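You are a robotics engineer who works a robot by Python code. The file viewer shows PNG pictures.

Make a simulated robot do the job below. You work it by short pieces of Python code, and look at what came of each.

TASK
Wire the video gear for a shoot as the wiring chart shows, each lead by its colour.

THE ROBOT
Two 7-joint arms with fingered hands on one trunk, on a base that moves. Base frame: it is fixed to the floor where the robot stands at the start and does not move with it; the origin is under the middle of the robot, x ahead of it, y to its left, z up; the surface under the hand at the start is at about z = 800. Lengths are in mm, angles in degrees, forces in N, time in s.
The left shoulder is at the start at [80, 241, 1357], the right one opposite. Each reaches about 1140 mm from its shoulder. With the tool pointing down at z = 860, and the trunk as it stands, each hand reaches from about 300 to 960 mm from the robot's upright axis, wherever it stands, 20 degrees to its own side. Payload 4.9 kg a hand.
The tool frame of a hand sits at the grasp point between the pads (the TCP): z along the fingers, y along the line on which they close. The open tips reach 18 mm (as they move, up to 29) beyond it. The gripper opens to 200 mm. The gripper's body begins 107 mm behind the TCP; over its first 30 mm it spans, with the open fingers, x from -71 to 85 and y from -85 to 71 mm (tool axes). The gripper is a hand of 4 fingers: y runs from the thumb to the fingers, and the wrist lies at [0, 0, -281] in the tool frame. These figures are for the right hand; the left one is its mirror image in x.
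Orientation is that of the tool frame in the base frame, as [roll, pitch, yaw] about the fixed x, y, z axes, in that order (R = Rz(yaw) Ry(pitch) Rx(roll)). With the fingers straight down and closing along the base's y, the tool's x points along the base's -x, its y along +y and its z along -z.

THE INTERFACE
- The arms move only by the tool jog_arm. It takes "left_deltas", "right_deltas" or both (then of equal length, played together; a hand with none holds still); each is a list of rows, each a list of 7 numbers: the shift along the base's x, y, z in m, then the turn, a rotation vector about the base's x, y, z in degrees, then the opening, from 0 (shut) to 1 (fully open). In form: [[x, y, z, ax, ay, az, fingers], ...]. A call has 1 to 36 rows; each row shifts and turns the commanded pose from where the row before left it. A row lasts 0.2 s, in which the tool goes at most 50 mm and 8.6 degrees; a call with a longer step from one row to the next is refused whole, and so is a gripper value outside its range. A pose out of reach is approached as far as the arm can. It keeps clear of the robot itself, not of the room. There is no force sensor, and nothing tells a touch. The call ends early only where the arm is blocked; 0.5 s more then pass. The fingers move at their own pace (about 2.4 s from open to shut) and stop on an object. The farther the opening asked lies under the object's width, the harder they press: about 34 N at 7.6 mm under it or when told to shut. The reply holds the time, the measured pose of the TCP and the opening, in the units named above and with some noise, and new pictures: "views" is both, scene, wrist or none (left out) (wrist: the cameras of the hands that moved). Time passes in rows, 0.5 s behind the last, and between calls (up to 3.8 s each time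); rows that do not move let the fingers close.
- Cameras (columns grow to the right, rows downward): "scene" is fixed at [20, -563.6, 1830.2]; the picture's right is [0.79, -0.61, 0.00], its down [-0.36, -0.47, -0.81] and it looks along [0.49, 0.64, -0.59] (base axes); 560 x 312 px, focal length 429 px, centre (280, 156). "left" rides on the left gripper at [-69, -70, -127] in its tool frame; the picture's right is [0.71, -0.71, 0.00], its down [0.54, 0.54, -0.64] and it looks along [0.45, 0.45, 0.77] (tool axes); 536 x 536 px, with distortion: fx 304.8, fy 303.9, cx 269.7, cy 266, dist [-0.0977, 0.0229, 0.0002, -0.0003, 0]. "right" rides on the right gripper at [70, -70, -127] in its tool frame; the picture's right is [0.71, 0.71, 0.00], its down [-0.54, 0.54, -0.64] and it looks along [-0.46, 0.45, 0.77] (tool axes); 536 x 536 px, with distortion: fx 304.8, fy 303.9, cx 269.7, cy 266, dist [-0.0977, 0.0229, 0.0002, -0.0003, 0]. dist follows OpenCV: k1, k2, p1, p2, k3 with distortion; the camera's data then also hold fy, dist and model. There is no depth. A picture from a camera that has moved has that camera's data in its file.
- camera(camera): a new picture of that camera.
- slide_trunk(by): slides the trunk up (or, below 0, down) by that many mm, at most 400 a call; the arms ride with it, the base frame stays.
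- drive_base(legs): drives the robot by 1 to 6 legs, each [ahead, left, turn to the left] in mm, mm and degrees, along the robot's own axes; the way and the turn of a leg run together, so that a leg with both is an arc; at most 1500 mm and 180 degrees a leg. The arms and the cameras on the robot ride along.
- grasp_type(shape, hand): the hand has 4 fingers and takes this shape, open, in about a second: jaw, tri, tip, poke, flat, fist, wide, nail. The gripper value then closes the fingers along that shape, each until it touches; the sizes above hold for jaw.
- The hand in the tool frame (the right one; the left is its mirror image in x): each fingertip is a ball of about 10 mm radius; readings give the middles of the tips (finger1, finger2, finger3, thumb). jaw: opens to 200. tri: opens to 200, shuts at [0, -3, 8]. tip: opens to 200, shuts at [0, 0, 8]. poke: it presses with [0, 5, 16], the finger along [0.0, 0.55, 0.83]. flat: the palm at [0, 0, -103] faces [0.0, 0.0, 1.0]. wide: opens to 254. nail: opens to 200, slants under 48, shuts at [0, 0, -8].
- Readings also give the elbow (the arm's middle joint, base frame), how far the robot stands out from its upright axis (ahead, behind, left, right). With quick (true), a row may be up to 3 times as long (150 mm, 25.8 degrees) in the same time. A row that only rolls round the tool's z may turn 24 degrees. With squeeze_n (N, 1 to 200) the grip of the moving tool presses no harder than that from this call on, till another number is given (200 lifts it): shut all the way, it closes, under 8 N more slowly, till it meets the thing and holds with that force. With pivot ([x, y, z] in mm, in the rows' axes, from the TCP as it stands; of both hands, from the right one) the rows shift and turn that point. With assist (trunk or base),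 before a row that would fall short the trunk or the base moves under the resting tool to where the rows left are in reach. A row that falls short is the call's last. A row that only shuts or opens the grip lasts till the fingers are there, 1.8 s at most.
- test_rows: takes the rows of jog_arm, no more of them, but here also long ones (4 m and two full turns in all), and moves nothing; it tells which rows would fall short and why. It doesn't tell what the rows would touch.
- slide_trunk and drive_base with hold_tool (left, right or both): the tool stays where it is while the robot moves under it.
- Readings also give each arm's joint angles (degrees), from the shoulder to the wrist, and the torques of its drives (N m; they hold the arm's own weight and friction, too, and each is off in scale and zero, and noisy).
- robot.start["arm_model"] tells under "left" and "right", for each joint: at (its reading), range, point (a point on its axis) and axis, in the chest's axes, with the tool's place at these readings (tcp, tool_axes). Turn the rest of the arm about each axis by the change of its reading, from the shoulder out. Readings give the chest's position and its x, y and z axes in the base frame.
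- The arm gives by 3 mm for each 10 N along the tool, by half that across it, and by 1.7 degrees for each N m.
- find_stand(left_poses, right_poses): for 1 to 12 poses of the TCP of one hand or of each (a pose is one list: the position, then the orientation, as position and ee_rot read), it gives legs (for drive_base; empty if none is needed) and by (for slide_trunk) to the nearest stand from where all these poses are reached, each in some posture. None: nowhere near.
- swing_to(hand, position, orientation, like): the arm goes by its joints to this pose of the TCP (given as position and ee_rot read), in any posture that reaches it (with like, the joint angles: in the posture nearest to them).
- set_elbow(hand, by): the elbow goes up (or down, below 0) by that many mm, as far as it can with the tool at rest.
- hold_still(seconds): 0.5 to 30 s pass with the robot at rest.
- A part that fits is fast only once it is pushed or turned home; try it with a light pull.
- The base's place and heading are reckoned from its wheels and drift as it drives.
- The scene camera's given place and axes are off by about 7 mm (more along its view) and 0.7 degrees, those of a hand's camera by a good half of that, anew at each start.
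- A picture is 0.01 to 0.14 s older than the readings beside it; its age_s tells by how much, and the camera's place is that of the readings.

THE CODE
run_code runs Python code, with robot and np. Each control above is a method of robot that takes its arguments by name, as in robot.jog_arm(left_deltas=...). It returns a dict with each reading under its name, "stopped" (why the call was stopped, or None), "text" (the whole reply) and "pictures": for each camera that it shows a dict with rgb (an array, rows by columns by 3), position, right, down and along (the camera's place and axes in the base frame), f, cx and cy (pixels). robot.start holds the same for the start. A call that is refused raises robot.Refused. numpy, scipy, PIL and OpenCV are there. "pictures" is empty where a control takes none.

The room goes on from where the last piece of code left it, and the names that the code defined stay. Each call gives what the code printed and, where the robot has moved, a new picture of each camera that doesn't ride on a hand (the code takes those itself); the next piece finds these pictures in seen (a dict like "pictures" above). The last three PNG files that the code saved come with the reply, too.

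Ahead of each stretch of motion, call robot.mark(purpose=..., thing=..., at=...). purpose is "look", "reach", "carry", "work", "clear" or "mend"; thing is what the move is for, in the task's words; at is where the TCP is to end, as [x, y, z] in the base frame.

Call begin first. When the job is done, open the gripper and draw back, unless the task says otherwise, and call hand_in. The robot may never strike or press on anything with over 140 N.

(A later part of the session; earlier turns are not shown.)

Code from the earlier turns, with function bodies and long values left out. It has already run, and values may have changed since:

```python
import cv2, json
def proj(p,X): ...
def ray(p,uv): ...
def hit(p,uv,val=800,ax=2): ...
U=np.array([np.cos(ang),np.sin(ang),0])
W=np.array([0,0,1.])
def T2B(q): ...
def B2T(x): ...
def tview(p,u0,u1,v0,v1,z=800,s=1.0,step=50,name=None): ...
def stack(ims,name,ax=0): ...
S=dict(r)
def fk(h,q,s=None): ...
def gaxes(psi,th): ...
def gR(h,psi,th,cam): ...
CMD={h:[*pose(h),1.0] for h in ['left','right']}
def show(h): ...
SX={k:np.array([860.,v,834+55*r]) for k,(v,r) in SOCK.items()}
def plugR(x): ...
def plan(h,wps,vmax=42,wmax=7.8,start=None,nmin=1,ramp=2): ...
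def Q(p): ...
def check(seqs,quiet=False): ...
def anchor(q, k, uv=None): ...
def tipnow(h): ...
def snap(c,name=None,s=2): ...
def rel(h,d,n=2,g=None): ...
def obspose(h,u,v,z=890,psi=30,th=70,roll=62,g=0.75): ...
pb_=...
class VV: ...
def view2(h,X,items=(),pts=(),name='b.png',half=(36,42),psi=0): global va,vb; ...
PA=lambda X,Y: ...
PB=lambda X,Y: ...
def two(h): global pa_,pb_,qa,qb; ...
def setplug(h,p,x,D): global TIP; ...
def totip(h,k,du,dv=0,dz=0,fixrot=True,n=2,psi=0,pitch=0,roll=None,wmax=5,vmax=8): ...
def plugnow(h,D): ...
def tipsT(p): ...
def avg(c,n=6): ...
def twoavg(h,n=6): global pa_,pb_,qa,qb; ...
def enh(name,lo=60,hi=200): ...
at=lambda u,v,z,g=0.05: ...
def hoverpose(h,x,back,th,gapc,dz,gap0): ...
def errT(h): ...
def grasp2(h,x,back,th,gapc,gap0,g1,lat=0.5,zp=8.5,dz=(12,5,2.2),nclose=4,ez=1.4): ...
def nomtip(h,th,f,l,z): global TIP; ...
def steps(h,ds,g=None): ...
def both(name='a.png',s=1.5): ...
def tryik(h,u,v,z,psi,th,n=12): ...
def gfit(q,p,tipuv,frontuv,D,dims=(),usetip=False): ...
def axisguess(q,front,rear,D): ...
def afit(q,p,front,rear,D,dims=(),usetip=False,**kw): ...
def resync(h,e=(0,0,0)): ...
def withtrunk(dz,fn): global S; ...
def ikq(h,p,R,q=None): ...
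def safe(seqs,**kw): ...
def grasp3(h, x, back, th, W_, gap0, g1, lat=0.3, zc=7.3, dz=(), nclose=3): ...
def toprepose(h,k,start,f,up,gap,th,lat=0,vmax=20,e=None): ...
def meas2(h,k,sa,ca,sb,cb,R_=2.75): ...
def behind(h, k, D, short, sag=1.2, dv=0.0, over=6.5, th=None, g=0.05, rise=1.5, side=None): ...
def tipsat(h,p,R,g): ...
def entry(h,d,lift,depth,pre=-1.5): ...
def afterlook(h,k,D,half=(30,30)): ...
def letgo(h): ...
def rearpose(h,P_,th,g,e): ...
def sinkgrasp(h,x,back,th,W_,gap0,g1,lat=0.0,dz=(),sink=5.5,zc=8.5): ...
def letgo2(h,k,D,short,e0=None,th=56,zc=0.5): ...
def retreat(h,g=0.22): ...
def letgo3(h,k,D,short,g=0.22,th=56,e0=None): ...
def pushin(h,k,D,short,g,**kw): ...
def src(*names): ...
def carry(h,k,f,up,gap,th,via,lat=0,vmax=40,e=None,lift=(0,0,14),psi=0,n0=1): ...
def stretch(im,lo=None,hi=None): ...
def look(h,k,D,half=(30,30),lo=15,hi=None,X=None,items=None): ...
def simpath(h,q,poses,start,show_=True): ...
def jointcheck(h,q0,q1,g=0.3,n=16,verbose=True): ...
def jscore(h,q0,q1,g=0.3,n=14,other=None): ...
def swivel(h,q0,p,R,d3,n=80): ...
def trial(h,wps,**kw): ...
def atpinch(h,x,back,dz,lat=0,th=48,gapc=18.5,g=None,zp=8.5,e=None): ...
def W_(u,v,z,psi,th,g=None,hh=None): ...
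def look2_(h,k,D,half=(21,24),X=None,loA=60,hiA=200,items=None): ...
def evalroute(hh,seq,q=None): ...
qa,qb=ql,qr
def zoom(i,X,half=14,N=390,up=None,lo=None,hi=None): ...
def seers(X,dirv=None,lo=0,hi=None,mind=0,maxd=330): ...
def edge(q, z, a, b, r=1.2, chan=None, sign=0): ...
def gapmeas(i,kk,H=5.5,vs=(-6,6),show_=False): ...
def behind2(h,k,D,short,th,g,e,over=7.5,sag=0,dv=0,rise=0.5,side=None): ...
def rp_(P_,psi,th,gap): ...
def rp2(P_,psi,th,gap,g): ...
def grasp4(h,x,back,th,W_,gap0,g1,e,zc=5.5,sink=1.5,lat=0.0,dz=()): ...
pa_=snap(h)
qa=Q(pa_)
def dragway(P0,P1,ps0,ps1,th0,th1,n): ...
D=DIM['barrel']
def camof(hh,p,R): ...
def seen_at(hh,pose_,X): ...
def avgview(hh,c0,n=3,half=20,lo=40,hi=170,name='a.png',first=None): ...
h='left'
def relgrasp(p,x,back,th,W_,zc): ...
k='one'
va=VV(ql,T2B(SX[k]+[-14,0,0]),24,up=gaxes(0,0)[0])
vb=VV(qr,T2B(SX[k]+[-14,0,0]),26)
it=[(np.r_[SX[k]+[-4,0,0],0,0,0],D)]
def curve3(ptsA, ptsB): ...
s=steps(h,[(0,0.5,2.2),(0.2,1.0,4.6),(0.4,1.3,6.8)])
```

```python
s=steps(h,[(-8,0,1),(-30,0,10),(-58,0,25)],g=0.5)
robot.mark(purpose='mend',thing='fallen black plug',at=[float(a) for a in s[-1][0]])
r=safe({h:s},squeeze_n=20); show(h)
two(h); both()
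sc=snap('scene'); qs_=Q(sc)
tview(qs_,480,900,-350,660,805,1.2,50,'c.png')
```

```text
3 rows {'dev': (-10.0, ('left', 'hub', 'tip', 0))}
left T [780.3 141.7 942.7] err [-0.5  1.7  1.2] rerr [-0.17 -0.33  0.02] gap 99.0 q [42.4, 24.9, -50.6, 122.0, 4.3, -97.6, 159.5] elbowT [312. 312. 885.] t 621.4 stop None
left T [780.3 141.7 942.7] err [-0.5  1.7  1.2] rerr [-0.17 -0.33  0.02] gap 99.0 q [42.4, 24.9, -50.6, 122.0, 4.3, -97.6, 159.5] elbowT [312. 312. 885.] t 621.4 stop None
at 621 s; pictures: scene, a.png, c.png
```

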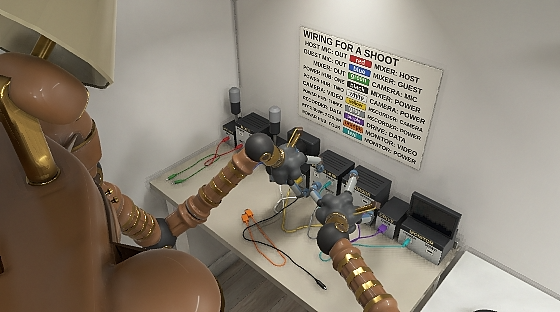

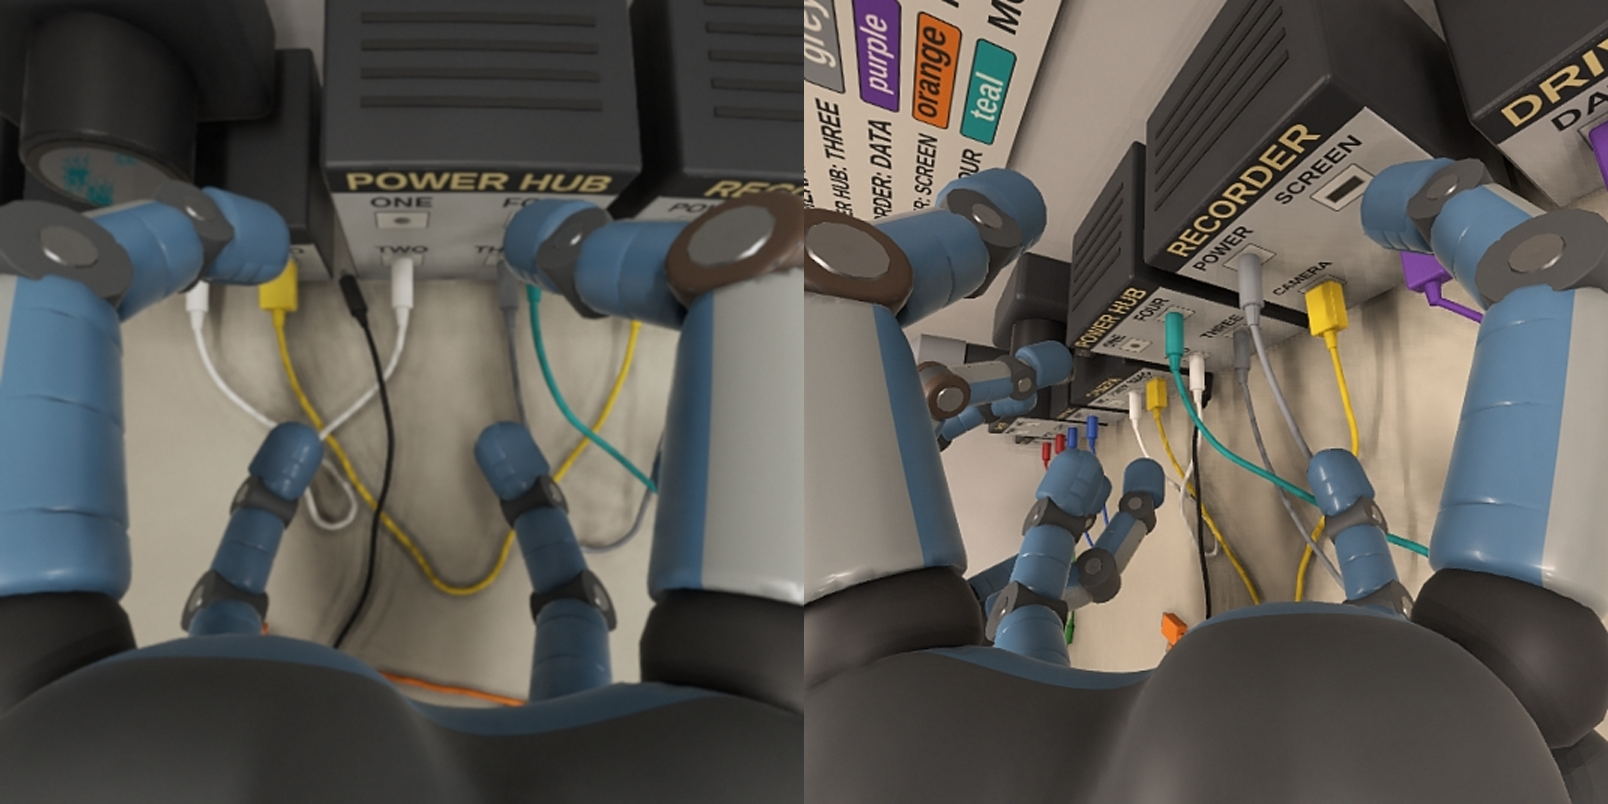

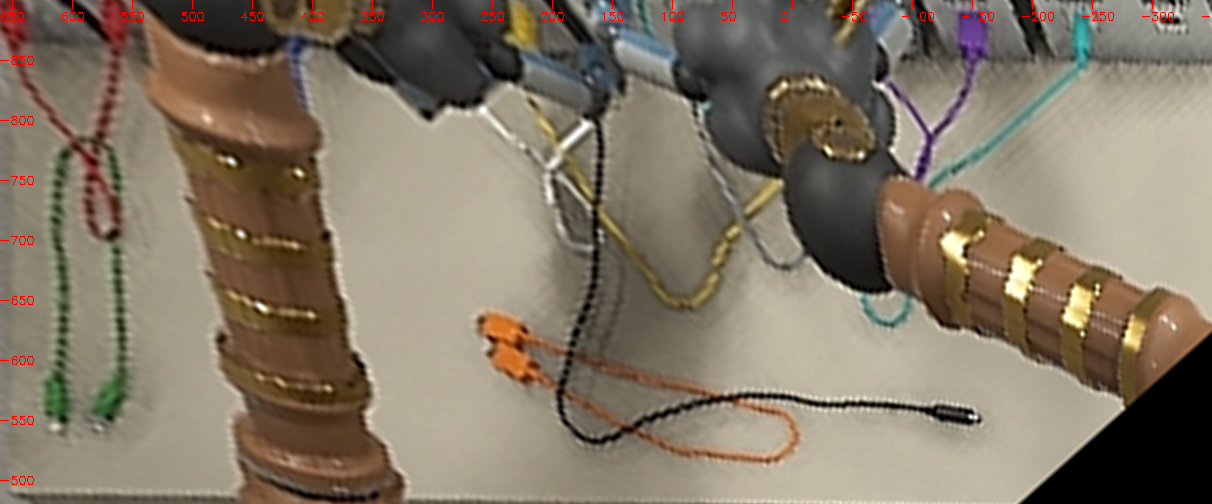

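```python
xA=np.array([556,-141,806.4,-97,0,0.])
X_=B2T(hit(Q(sc),(324,289),806)); print(X_)
hv=hoverpose(h,xA,22.8,42,11.7,24,17)
sL=[CMD['left']]*2+plan(h,[W_(700,110,975,-25,44,0.3),W_(600,-30,930,-75,42,hv[2]),hv],vmax=40,wmax=7.5)
oR=obspose('right',745,-385,960,psi=30,th=66,roll=45,g=0.7)
sR=plan('right',[obspose('right',750,-150,985,psi=30,th=68,roll=56,g=0.7),oR],vmax=42)
r=evalroute(h,sL); print(r[:3],r[3][-1].round())
robot.mark(purpose='mend',thing='free black plug, for the power hub ONE socket',at=[float(a) for a in hv[0]])
r=safe({'right':sR,'left':sL},squeeze_n=20); show('right'); show('left')
two(h); both()
```

```text
[ 547.01283894 -153.14193116  806.        ]
(np.float64(0.1), -16, 12) [ 43.  22. -64. 114.  57. -94.  90.]
17 rows {}
right T [ 743.6 -387.9  959.3] err [-1.4 -2.9 -0.7] rerr [ 0.17  0.1  -0.2 ] gap 139.8 q [67.0, 87.5, -115.0, 106.0, 7.8, -1.9, -106.9] elbowT [ 175. -676. 1244.] t 625.6 stop None
left T [ 555.1 -124.7  851.8] err [-2.9  0.   2.1] rerr [0.09 0.11 0.41] gap 32.6 q [43.6, 20.4, -63.2, 115.7, 55.8, -95.5, 90.5] elbowT [284. 290. 869.] t 625.6 stop None
right T [ 743.6 -387.9  959.3] err [-1.4 -2.9 -0.7] rerr [ 0.17  0.1  -0.2 ] gap 139.8 q [67.0, 87.5, -115.0, 106.0, 7.8, -1.9, -106.9] elbowT [ 175. -676. 1244.] t 625.6 stop None
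left T [ 555.1 -124.7  851.8] err [-2.9  0.   2.1] rerr [0.09 0.11 0.41] gap 32.6 q [43.6, 20.4, -63.2, 115.7, 55.8, -95.5, 90.5] elbowT [284. 290. 869.] t 625.6 stop None
at 626 s; pictures: scene, a.png
```

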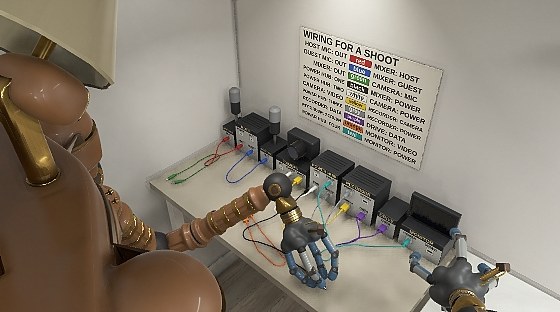

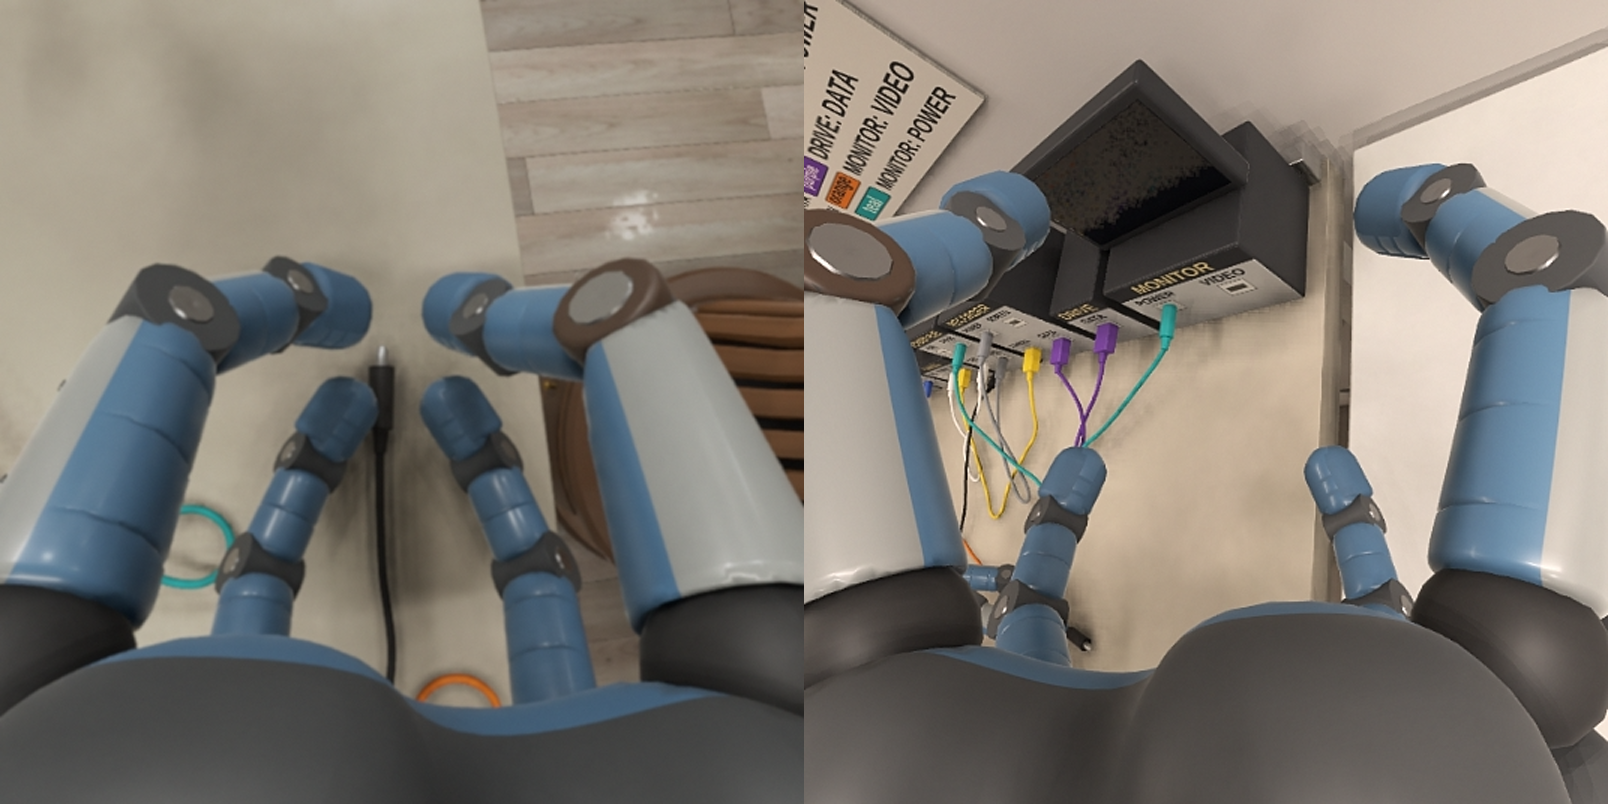

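```python
x,_=afit(qa,pa_,(382/1.5,367/1.5),(381/1.5,430/1.5),D)
assert abs(x[0]-562)<6 and abs(x[1]+135)<8 and abs(x[3]+97)<5
e=np.array([-1.6,-0.5,1.4])
sg=grasp4(h,x,23.0,42,11.7,17,0.035,e=e,dz=(17,10,5))
r=safe({h:sg[:3]},squeeze_n=20); show(h)
two(h); x2,_=afit(qa,pa_,proj(qa,T2B(x[:3])),proj(qa,T2B(x[:3])-27*gaxes(x[3],0)[0]),D)
dd=relgrasp(pa_,x2,23.0,42,11.7,5.5)
print(tipsT(pa_).round(1))
view2(h,T2B(x2[:3])-10*gaxes(x[3],0)[0],items=[(x2,D)],psi=x[3])
```

```text
[ 561.3 -133.7  806.4  -98.6    0.     0. ] {} 0.26
3 rows {'table': (-2.7, ('left', 'tip', 2))}
left T [ 564.2 -115.4  829.1] err [-1.2  1.4  2.8] rerr [0.09 0.11 0.46] gap 32.6 q [44.6, 19.7, -63.2, 112.4, 56.2, -95.0, 85.7] elbowT [277. 290. 868.] t 627.1 stop None
left T [ 564.2 -115.4  829.1] err [-1.2  1.4  2.8] rerr [0.09 0.11 0.46] gap 32.6 q [44.6, 19.7, -63.2, 112.4, 56.2, -95.0, 85.7] elbowT [277. 290. 868.] t 627.1 stop None
[ 561.9 -133.   806.4  -97.1    0.     0. ] {} 0.47
needed shift T [-0.2 -1.1 -6.4] fwd 1.2 left -0.1
[[ 579.8 -136.6  835.2]
 [ 584.7 -110.   810.5]
 [ 546.5 -104.6  811.5]
 [ 543.6 -131.7  835.3]]
at 627 s; pictures: scene, b.png
```

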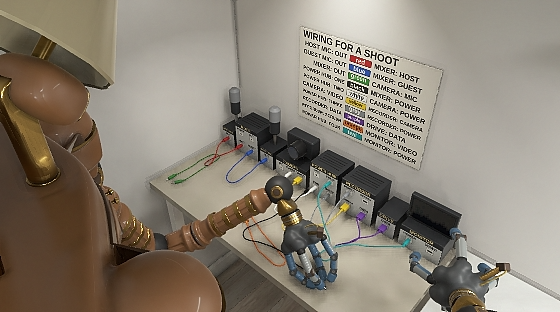

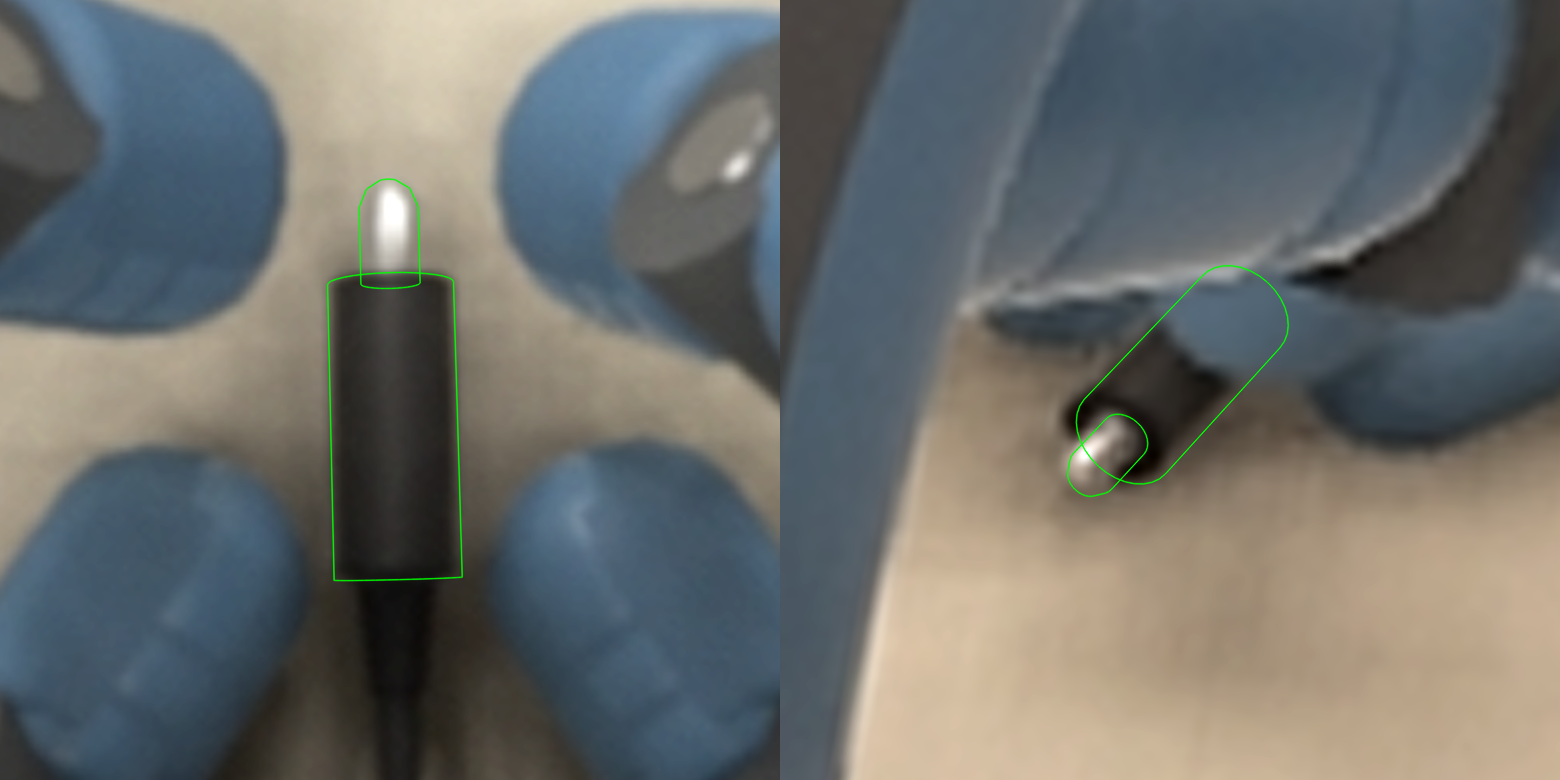

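```python
g0=CMD[h][2]
s=steps(h,[dd*[1,1,0.6],dd*[1,1,0.93]],g=g0)+steps(h,[dd+[0,0,-0.5],dd+[0,0,-1.1],dd+[0,0,-1.2],dd+[0,0,-1.3]],g=0.035)
r=safe({h:s},squeeze_n=20); show(h); print(S['left_fingertips'])
two(h); print(tipsT(pa_).round(1))
view2(h,T2B(x2[:3])-10*gaxes(x[3],0)[0],items=[(x2,D)],psi=x[3])
```

```text
6 rows {'table': (-8.7, ('left', 'tip', 1))}
left T [ 564.3 -117.9  819.3] err [-0.9  0.1  0.8] rerr [ 0.06 -0.29 -0.09] gap 19.5 q [44.8, 19.0, -63.5, 111.6, 55.6, -94.3, 84.0] elbowT [276. 287. 863.] t 628.6 stop None
left T [ 564.3 -117.9  819.3] err [-0.9  0.1  0.8] rerr [ 0.06 -0.29 -0.09] gap 19.5 q [44.8, 19.0, -63.5, 111.6, 55.6, -94.3, 84.0] elbowT [276. 287. 863.] t 628.6 stop None
[[-8.9, -0.6, 1.6], [-3.3, 14.0, 3.7], [12.6, -3.1, 3.7], [-0.5, -11.3, 3.4]]
[[ 569.1 -124.7  822.6]
 [ 576.9 -116.6  811.6]
 [ 553.7 -113.7  812. ]
 [ 555.4 -125.1  822.3]]
at 629 s; pictures: scene, b.png
```

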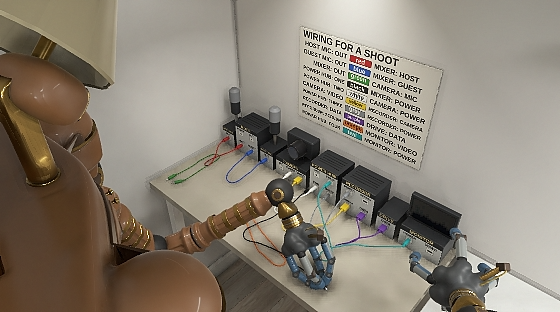

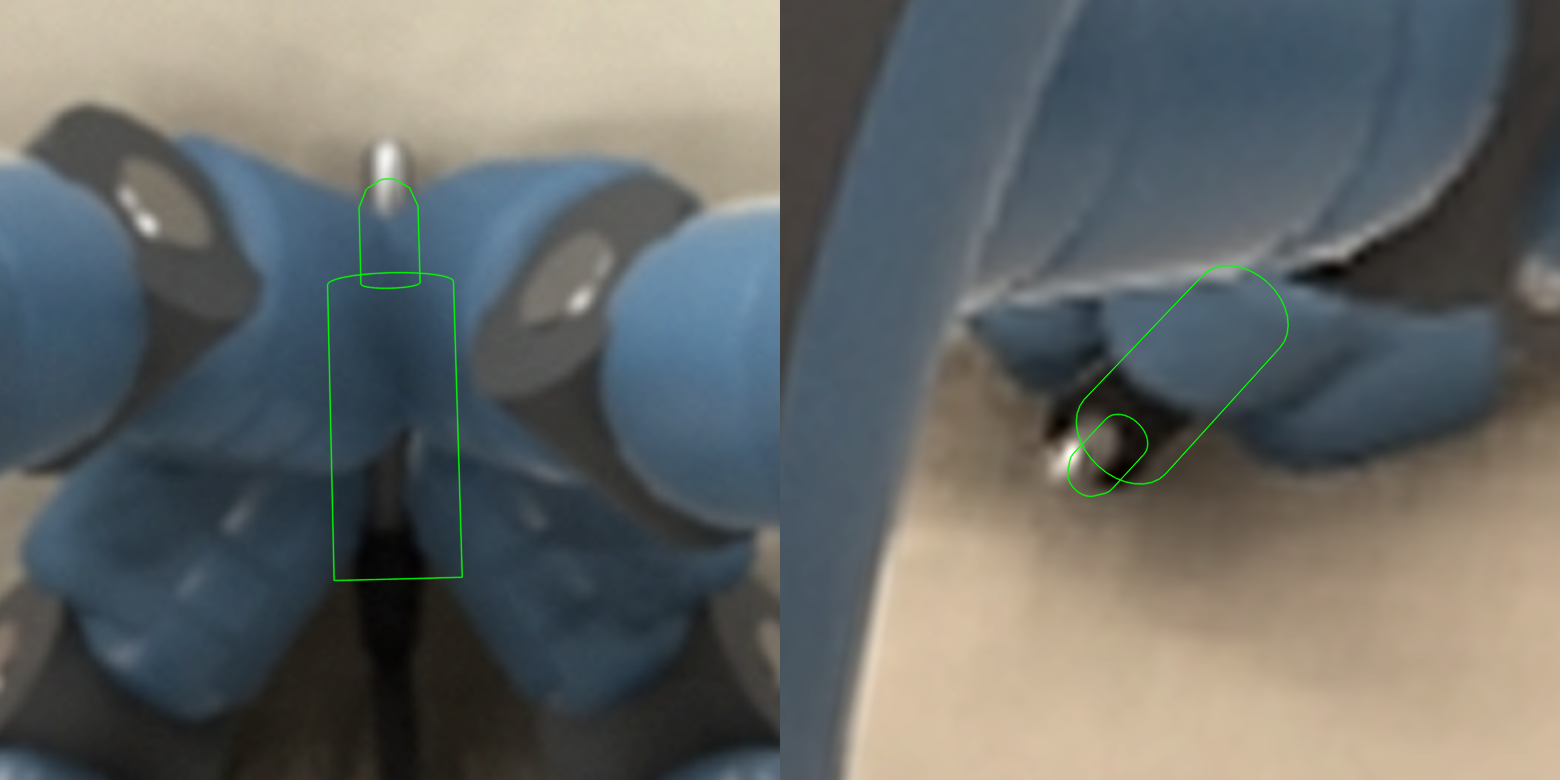

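```python
s=rel(h,(0,2,12),n=1)
s+=plan(h,[W_(580,-80,950,-96,48),W_(660,50,1200,-92,68),W_(745,150,1400,-90,84),W_(748,152,1470,-90,86)],start=s[-1],vmax=40)
r=evalroute(h,s); print(r[:3],r[3][-1].round(),B2T(fk(h,r[3][-1])[2][3]).round()); b=check({h:s})
robot.mark(purpose='mend',thing='black lead, its fallen plug lifted clear by the cord',at=[float(a) for a in T2B([572,-168,1465])])
r=safe({h:s},squeeze_n=20); show(h)
two(h); both()
```

```text
(np.float64(0.0), 203, 17) [ 40.  69. -19.  84. 117. -91. 102.] [ 495.  432. 1161.]
check 21 rows ikerr 0.0 {'wall': (168.9, ('left', 'elbow', 20)), 'back': (190.2, ('left', 'palm', 20)), 'table': (7.6, ('left', 'tip', 0)), 'dev': (206.4, ('left', 'rec', 'pip', 6)), 'arms': (203.5, ('pip', 'dip', 0))} {'left': [40.0, 69.0, -19.0, 84.0, 117.0, -91.0, 102.0]}
21 rows {'table': (7.6, ('left', 'tip', 0))}
left T [ 746.9  152.  1471. ] err [-1.1 -0.   1. ] rerr [0.26 0.14 0.24] gap 19.5 q [40.9, 69.1, -18.2, 85.5, 117.0, -90.4, 104.0] elbowT [ 497.  438. 1155.] t 634.3 stop None
left T [ 746.9  152.  1471. ] err [-1.1 -0.   1. ] rerr [0.26 0.14 0.24] gap 19.5 q [40.9, 69.1, -18.2, 85.5, 117.0, -90.4, 104.0] elbowT [ 497.  438. 1155.] t 634.3 stop None
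at 635 s; pictures: scene, a.png
```

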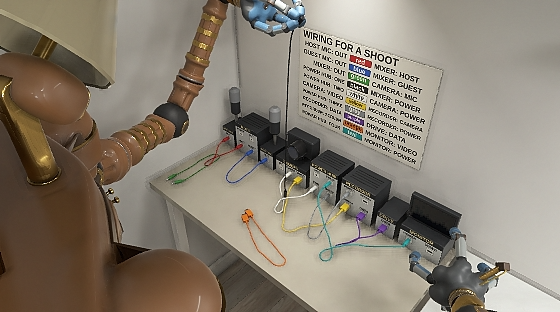

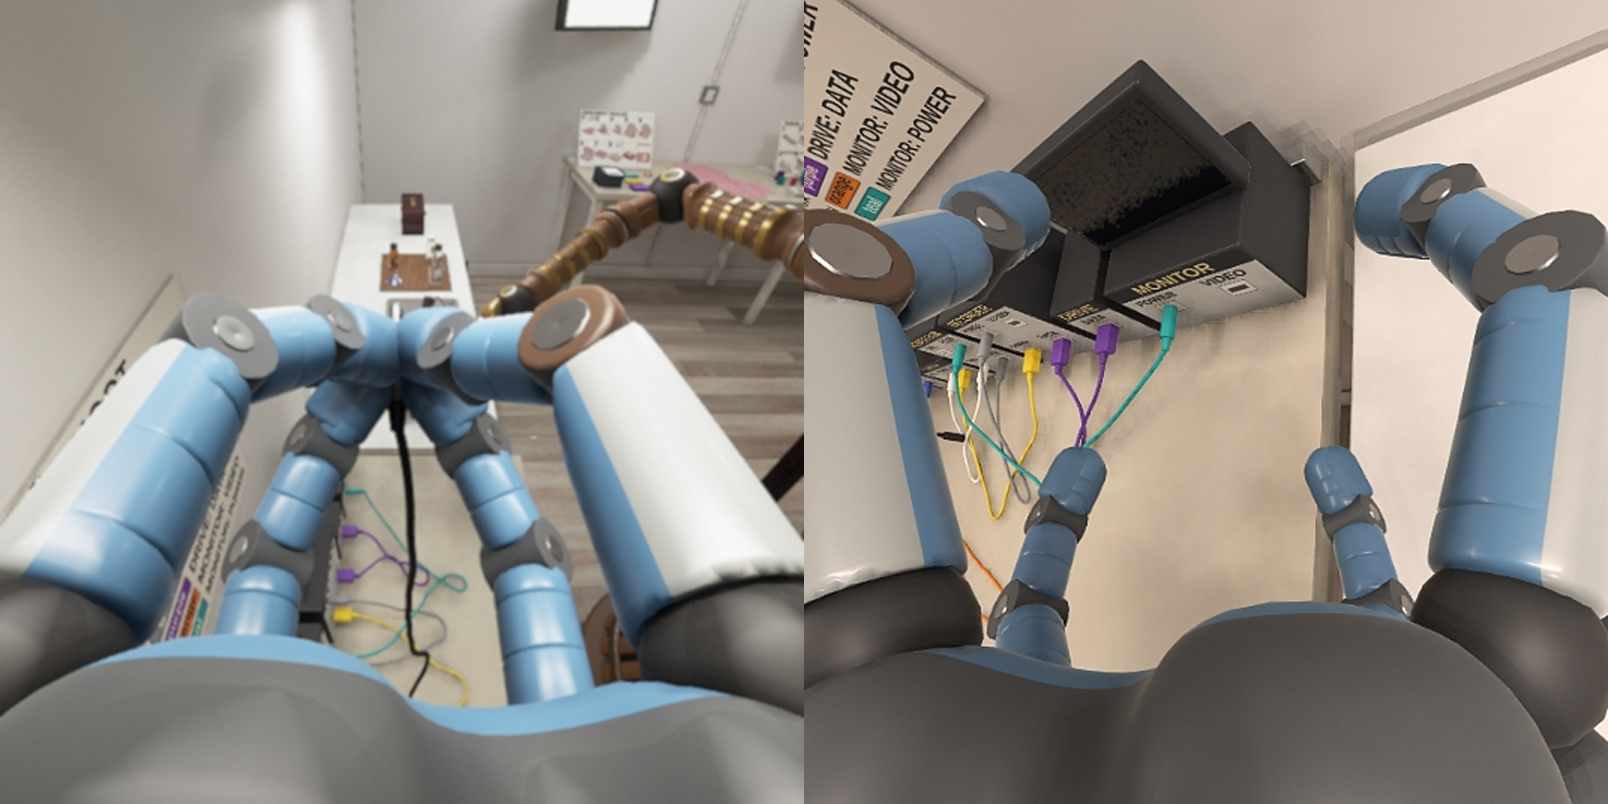

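```python
s=plan(h,[W_(680,70,1490,-90,86),W_(585,-150,1472,-90,86),W_(578,-168,1462,-90,86)],vmax=28,ramp=4)
r=safe({h:s},squeeze_n=20); show(h)
ims=[]
for i in range(3):
    sc=snap('scene'); pr=snap('right')
    ims.append(np.vstack([cv2.resize(sc['rgb'][212:312,275:375],None,fx=4,fy=4,interpolation=cv2.INTER_CUBIC),cv2.resize(pr['rgb'][340:470,90:220],(400,400),interpolation=cv2.INTER_CUBIC)]))
stack(ims,'a.png',1)
```

```text
17 rows {}
left T [ 577.7 -169.4 1460.7] err [-0.3 -1.4 -1.3] rerr [0.26 0.14 0.24] gap 19.5 q [26.7, 66.0, -34.2, 119.3, 91.0, -63.2, 135.2] elbowT [ 530.  324. 1132.] t 641.0 stop None
left T [ 577.7 -169.4 1460.7] err [-0.3 -1.4 -1.3] rerr [0.26 0.14 0.24] gap 19.5 q [26.7, 66.0, -34.2, 119.3, 91.0, -63.2, 135.2] elbowT [ 530.  324. 1132.] t 641.0 stop None
at 642 s; pictures: scene, a.png
```

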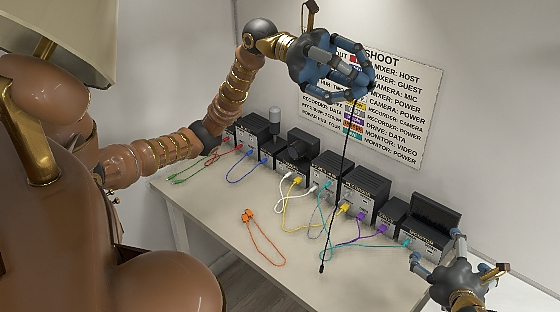

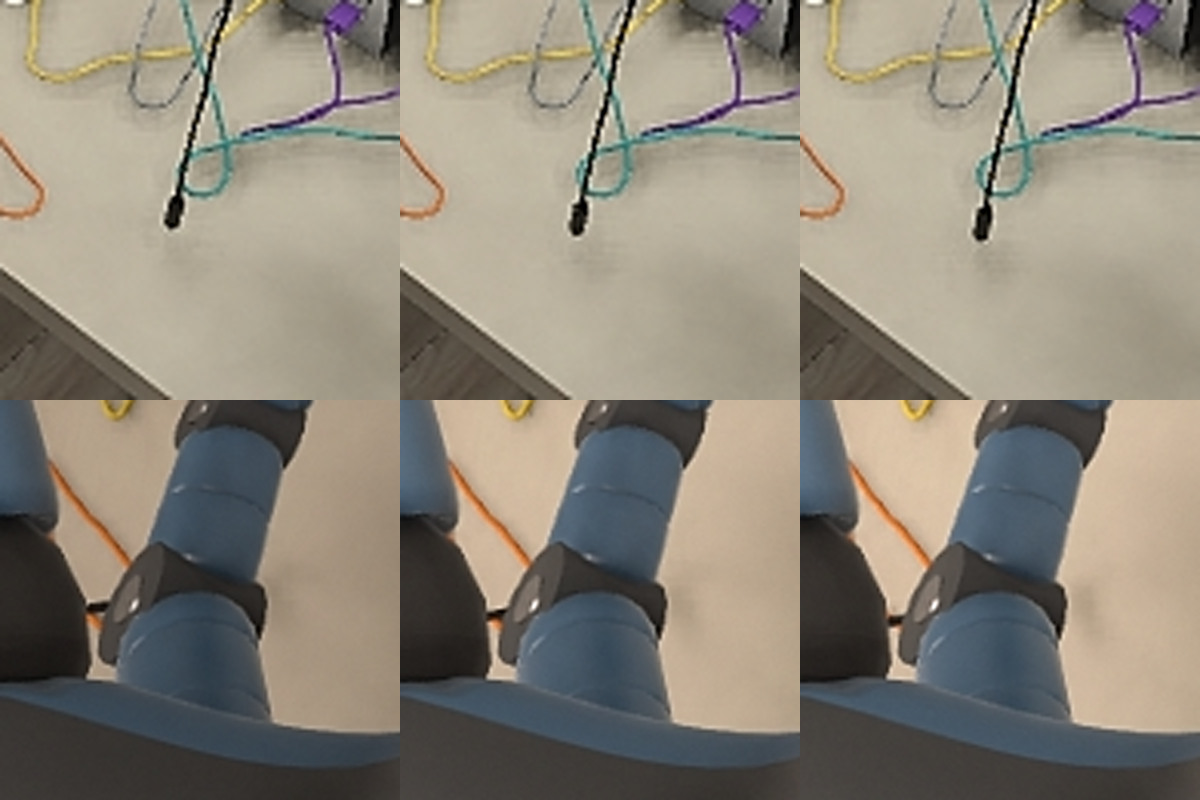

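```python
k='one'
e=np.array([0.3,0.5,0.8]); R=gR(h,0,42,'top')
p=T2B(SX[k]+[-6-31,0,10.5]-e)
sL=plan(h,[W_(579,-168,1440,-90,84),W_(580,-145,1412,-90,82),W_(585,-80,1365,-86,78),W_(600,40,1250,-72,68),W_(645,135,1110,-48,56),W_(700,155,1030,-28,49),W_(765,147,960,-8,44),(p-U*12+W*3,R,None)],vmax=31,wmax=6.5)
sL+=[(p-U*4+W*0.5,R,sL[-1][2]),(p,R,sL[-1][2])]
oR=obspose('right',775,-22,940,g=0.72)
sR=plan('right',[obspose('right',745,-200,985,psi=30,th=68,roll=54,g=0.72),oR],vmax=38)
sR=[CMD['right']]*(len(sL)-len(sR))+sR
r=evalroute(h,sL); print(len(sL),r[:3],r[3][-1].round())
robot.mark(purpose='carry',thing='black plug to the power hub ONE socket',at=[float(a) for a in p])
r=safe({'left':sL,'right':sR},squeeze_n=20); show('left'); show('right')
look(h,k,D,half=(24,28),X=T2B(SX[k]+[-14,0,0]),items=[]); both()
```

```text
28 (np.float64(0.1), 385, 6) [ 48.  31. -61. 113.   8. -89. 166.]
28 rows {}
left T [817.6 138.3 905.2] err [-0.5 -0.9  0.3] rerr [0.09 0.35 0.4 ] gap 19.5 q [41.4, 26.1, -51.0, 114.0, 4.1, -91.1, 160.5] elbowT [324. 313. 892.] t 648.8 stop None
right T [774.1 -22.7 939. ] err [-0.9 -0.7 -1. ] rerr [ 0.27 -0.23 -0.32] gap 143.2 q [37.9, 60.8, -100.8, 109.1, 1.4, -39.1, -99.3] elbowT [ 329. -510. 1057.] t 648.8 stop None
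left T [817.6 138.3 905.2] err [-0.5 -0.9  0.3] rerr [0.09 0.35 0.4 ] gap 19.5 q [41.4, 26.1, -51.0, 114.0, 4.1, -91.1, 160.5] elbowT [324. 313. 892.] t 648.8 stop None
right T [774.1 -22.7 939. ] err [-0.9 -0.7 -1. ] rerr [ 0.27 -0.23 -0.32] gap 143.2 q [37.9, 60.8, -100.8, 109.1, 1.4, -39.1, -99.3] elbowT [ 329. -510. 1057.] t 648.8 stop None
[[-8.9, -0.6, 1.6], [-2.6, 12.6, 3.7], [11.9, -2.7, 3.8], [-0.5, -11.3, 3.4]]
[[823.6, 144.2, 908.5], [814.7, 149.0, 897.8], [815.3, 127.9, 898.0], [826.1, 130.7, 908.2]]
at 649 s; pictures: scene, b.png, a.png
```

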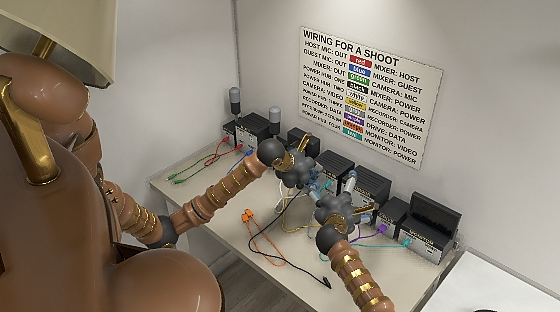

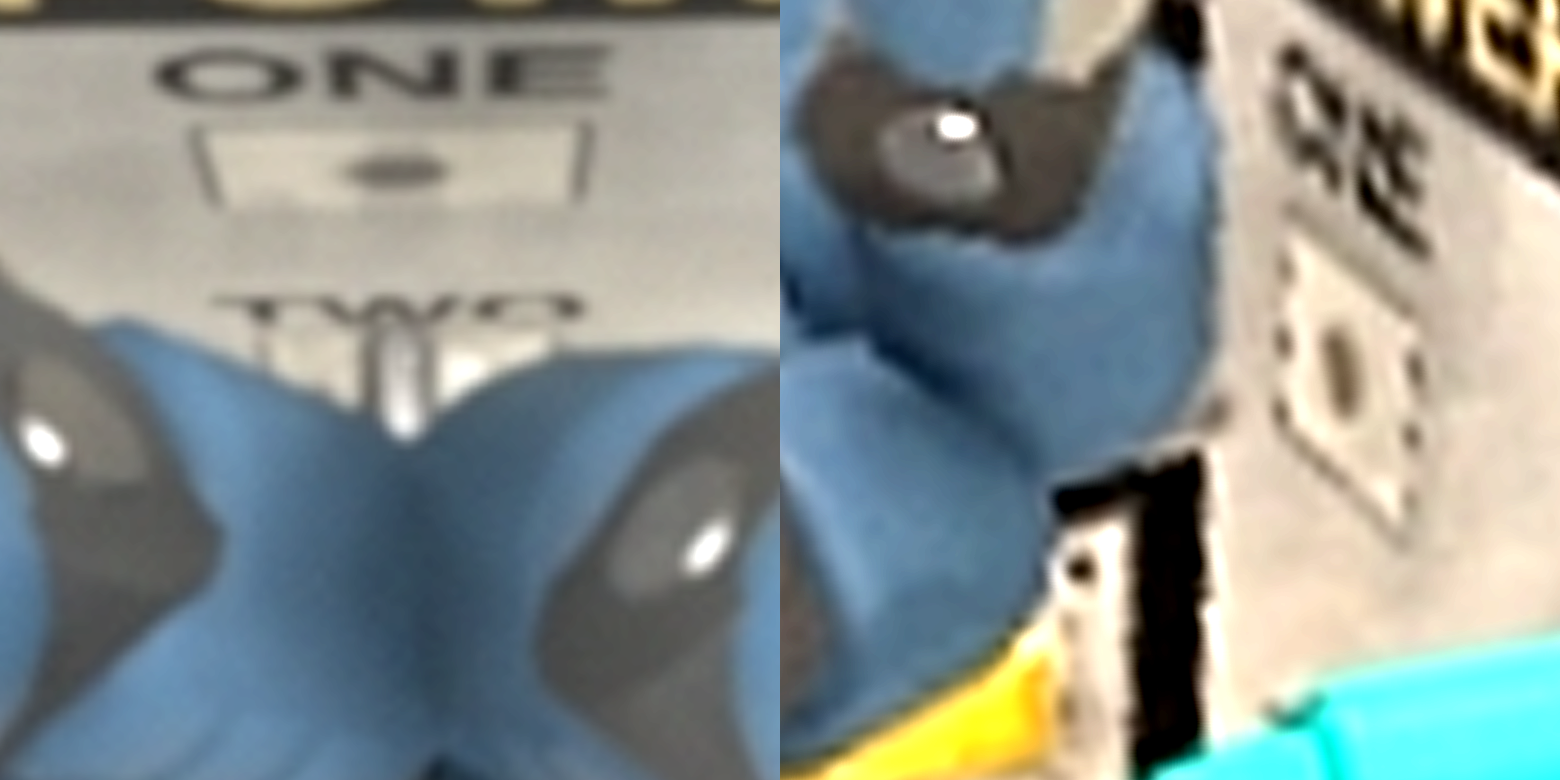

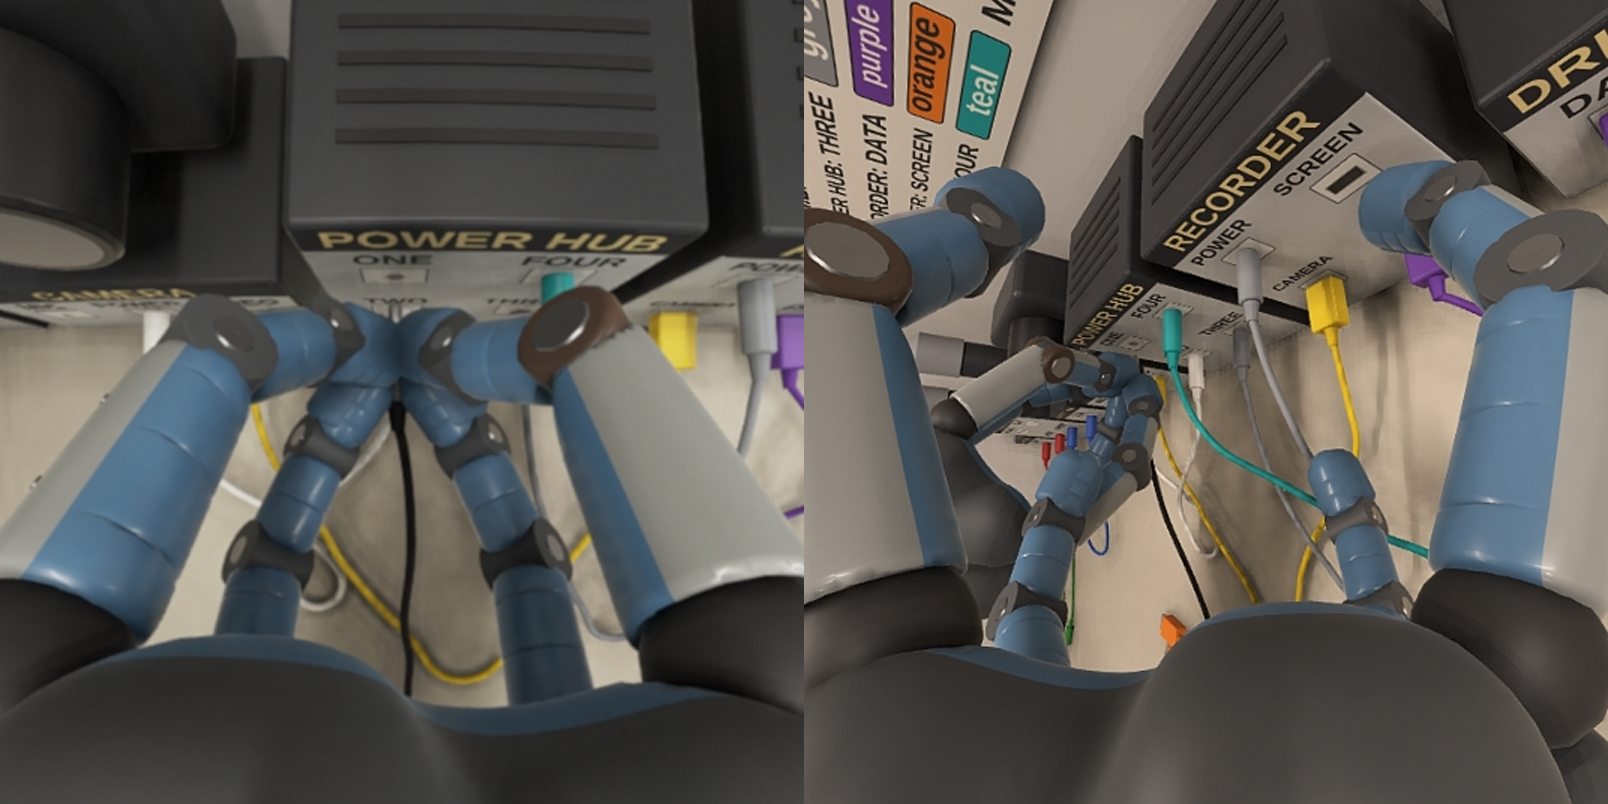

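```python
d=meas2(h,k,(395,171),(400,355),(1343,374),(1195,394))
ql=anchor(qa,k,PA(395,171)); qr=anchor(qb,k,PB(1343,374))
its=[(np.r_[SX[k]+d-[9.7,0,0],0,0,0],D)]
def plugat(d,psi=0,pitch=0,D=D):
    x=np.r_[SX[k]+d,psi,pitch,0.]; x[:3]=B2T(T2B(x[:3])-plugR(x)[:,0]*D['tL']); return x
print(B2T(plugR([0,0,0,0,10,0])[:,0]))
its=[(plugat(d,0,0),D),(plugat(d,0,7*np.sign(plugR([0,0,0,0,10,0])[2,0])),D)]
va=VV(ql,T2B(SX[k]+[-30,0,0]),40,up=gaxes(0,0)[0]); vb=VV(qr,T2B(SX[k]+[-30,0,-3]),40)
stack([va.img(its[:1]),stretch(vb.img(its,gain=False),10,150)],'b.png',1)
```

```text
anchor one [-0.57  0.05] 1.0
anchor one [-0.63 -0.52] 1.0
tip-socket [-9.06 -0.34  0.3 ] [array([ 0. , -0.1]), array([0. , 0.1])] tip-tcp [28.7  1.1 -9.7]
anchor one [-0.57  0.05] 1.0
anchor one [-0.63 -0.52] 1.0
[ 0.98480775 -0.          0.17364818]
at 649 s; pictures: b.png
```

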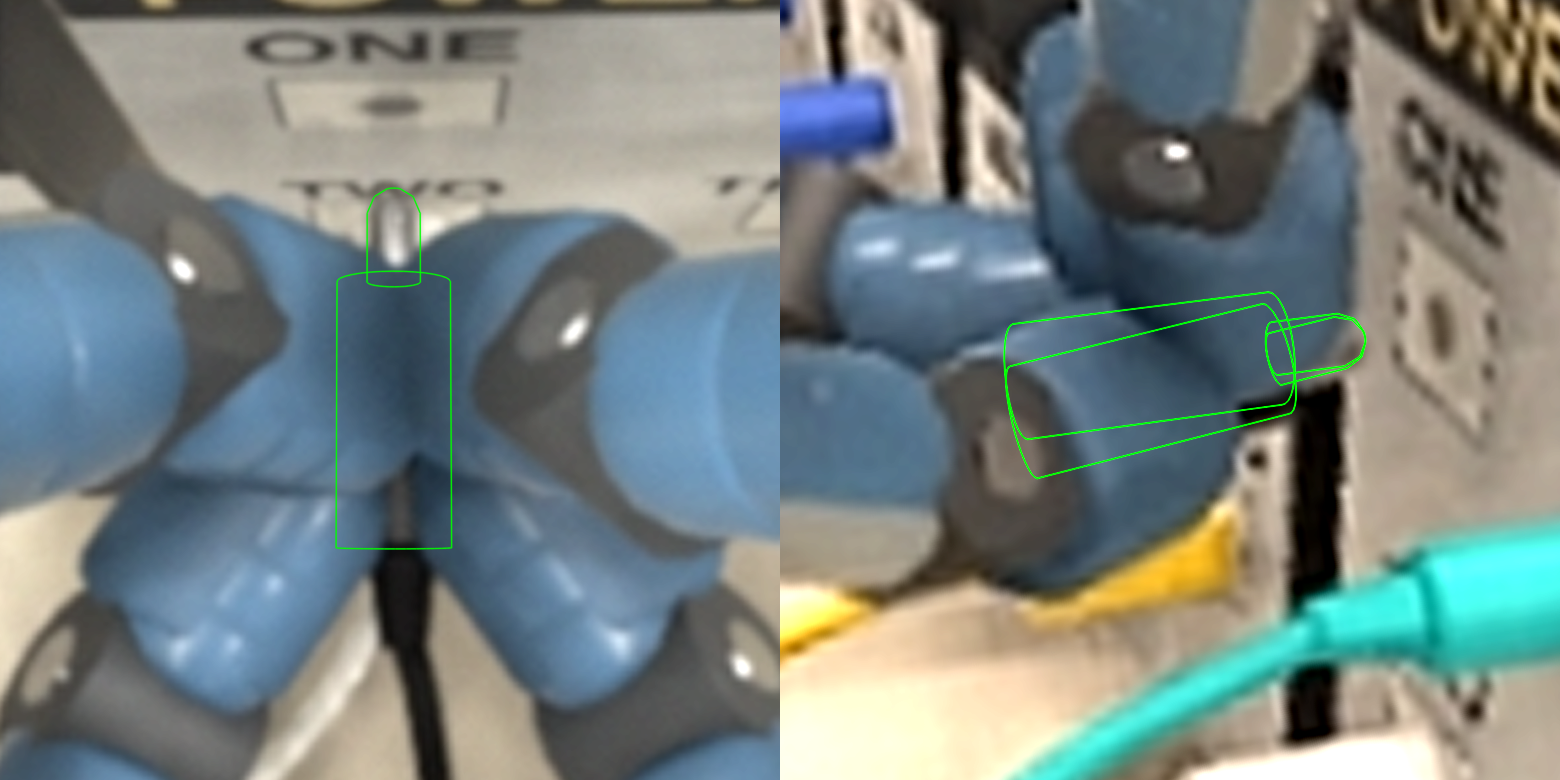

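```python
d=np.array([-9.06,-0.34,0.0])
setplug(h,pa_,plugat(d,1.5,9),D); print(tipnow(h).round(1))
s=totip(h,k,-1.6,0.0,0.0,psi=0.3,pitch=4,n=3)
robot.mark(purpose='work',thing='black plug into the power hub ONE socket',at=[float(a) for a in T2B(SX[k]+[-18,0,13])])
r=safe({h:s},squeeze_n=20); show(h)
look(h,k,D,half=(20,22),X=T2B(SX[k]+[-8,0,0]),items=[])
```

```text
[846.3 139.3 895.2   1.5   9.    0. ]
3 rows {'dev': (5.9, ('left', 'hub', 'tip', 2))}
left T [826.7 139.2 907.7] err [ 0.2 -0.9  0.3] rerr [0.19 0.36 0.15] gap 19.5 q [39.3, 30.5, -48.6, 110.6, 9.9, -95.4, 160.2] elbowT [353. 320. 909.] t 650.2 stop None
left T [826.7 139.2 907.7] err [ 0.2 -0.9  0.3] rerr [0.19 0.36 0.15] gap 19.5 q [39.3, 30.5, -48.6, 110.6, 9.9, -95.4, 160.2] elbowT [353. 320. 909.] t 650.2 stop None
[[-8.9, -0.6, 1.6], [-2.6, 12.6, 3.7], [11.9, -2.7, 3.8], [-0.5, -11.3, 3.4]]
[[833.1, 145.0, 910.4], [823.4, 150.0, 900.5], [823.5, 129.0, 900.8], [835.2, 131.4, 909.9]]
at 650 s; pictures: scene, b.png
```

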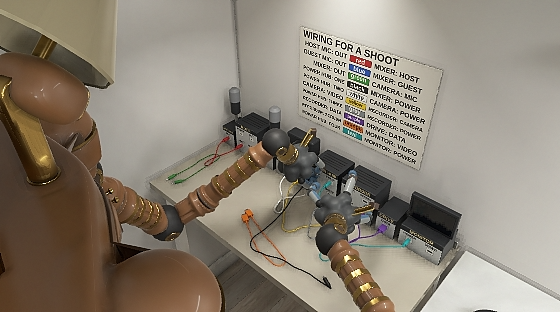

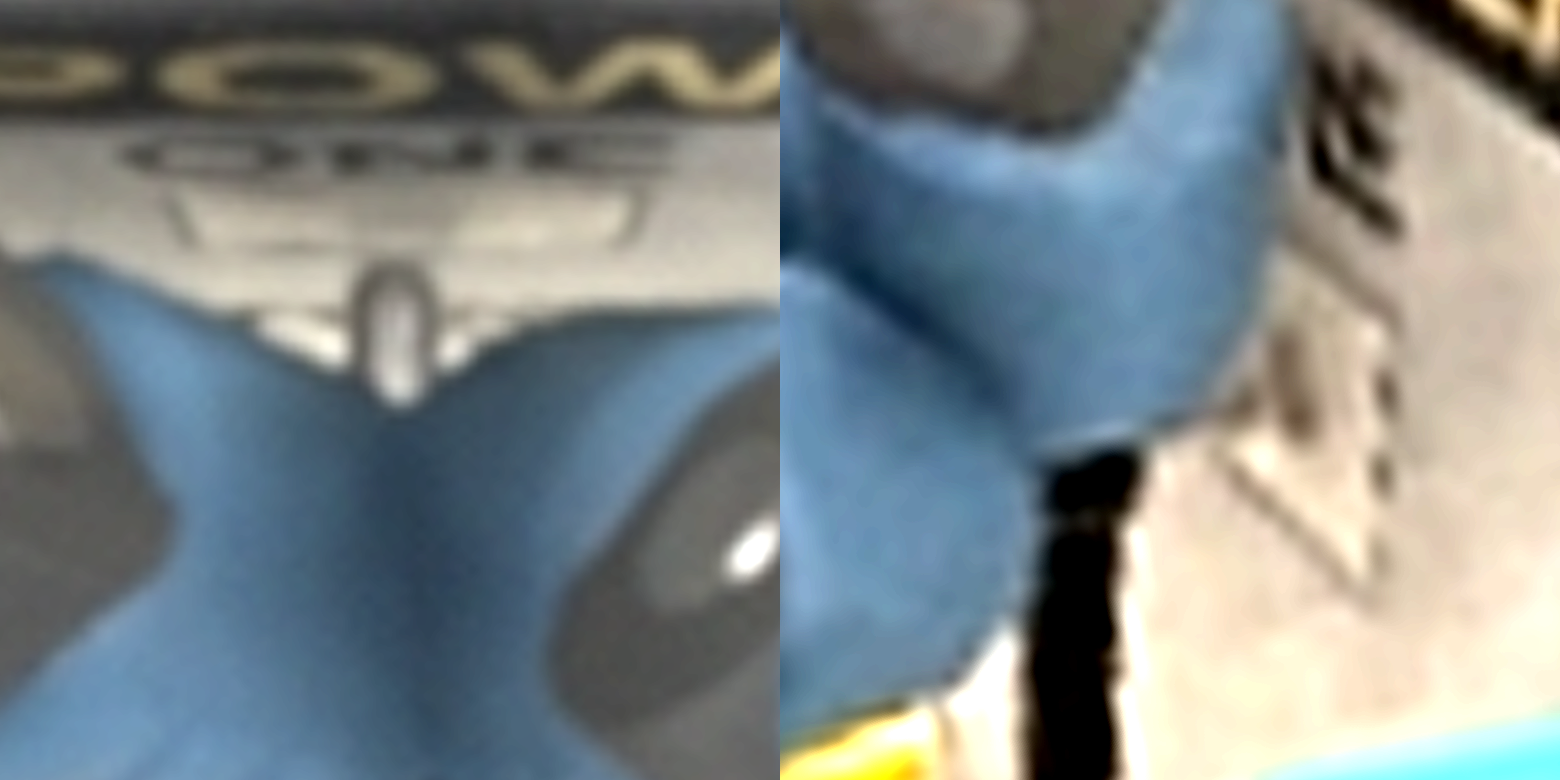

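```python
d=meas2(h,k,(407,219),(396,311),(1290,385),(1219,383))
ql=anchor(qa,k,PA(407,219)); qr=anchor(qb,k,PB(1290,385))
ims=[snap('right')['rgb'].astype(float) for _ in range(3)]+[pb_['rgb'].astype(float)]
qr['rgb']=np.mean(ims,0).astype(np.uint8)
its=[(plugat(d,0,4),D)]
vb=VV(qr,T2B(SX[k]+[-8,0,-1]),15)
stack([stretch(vb.img([],gain=False),30,135),stretch(vb.img(its,gain=False),30,135)],'b.png',1)
```

```text
anchor one [-1.57  1.64] 1.0
anchor one [-0.68 -0.65] 1.0
tip-socket [-1.8   0.44  0.62] [array([ 0.2, -0.6]), array([-0. ,  0.3])] tip-tcp [ 26.9   0.9 -11.9]
anchor one [-1.57  1.64] 1.0
anchor one [-0.68 -0.65] 1.0
at 653 s; pictures: b.png
```

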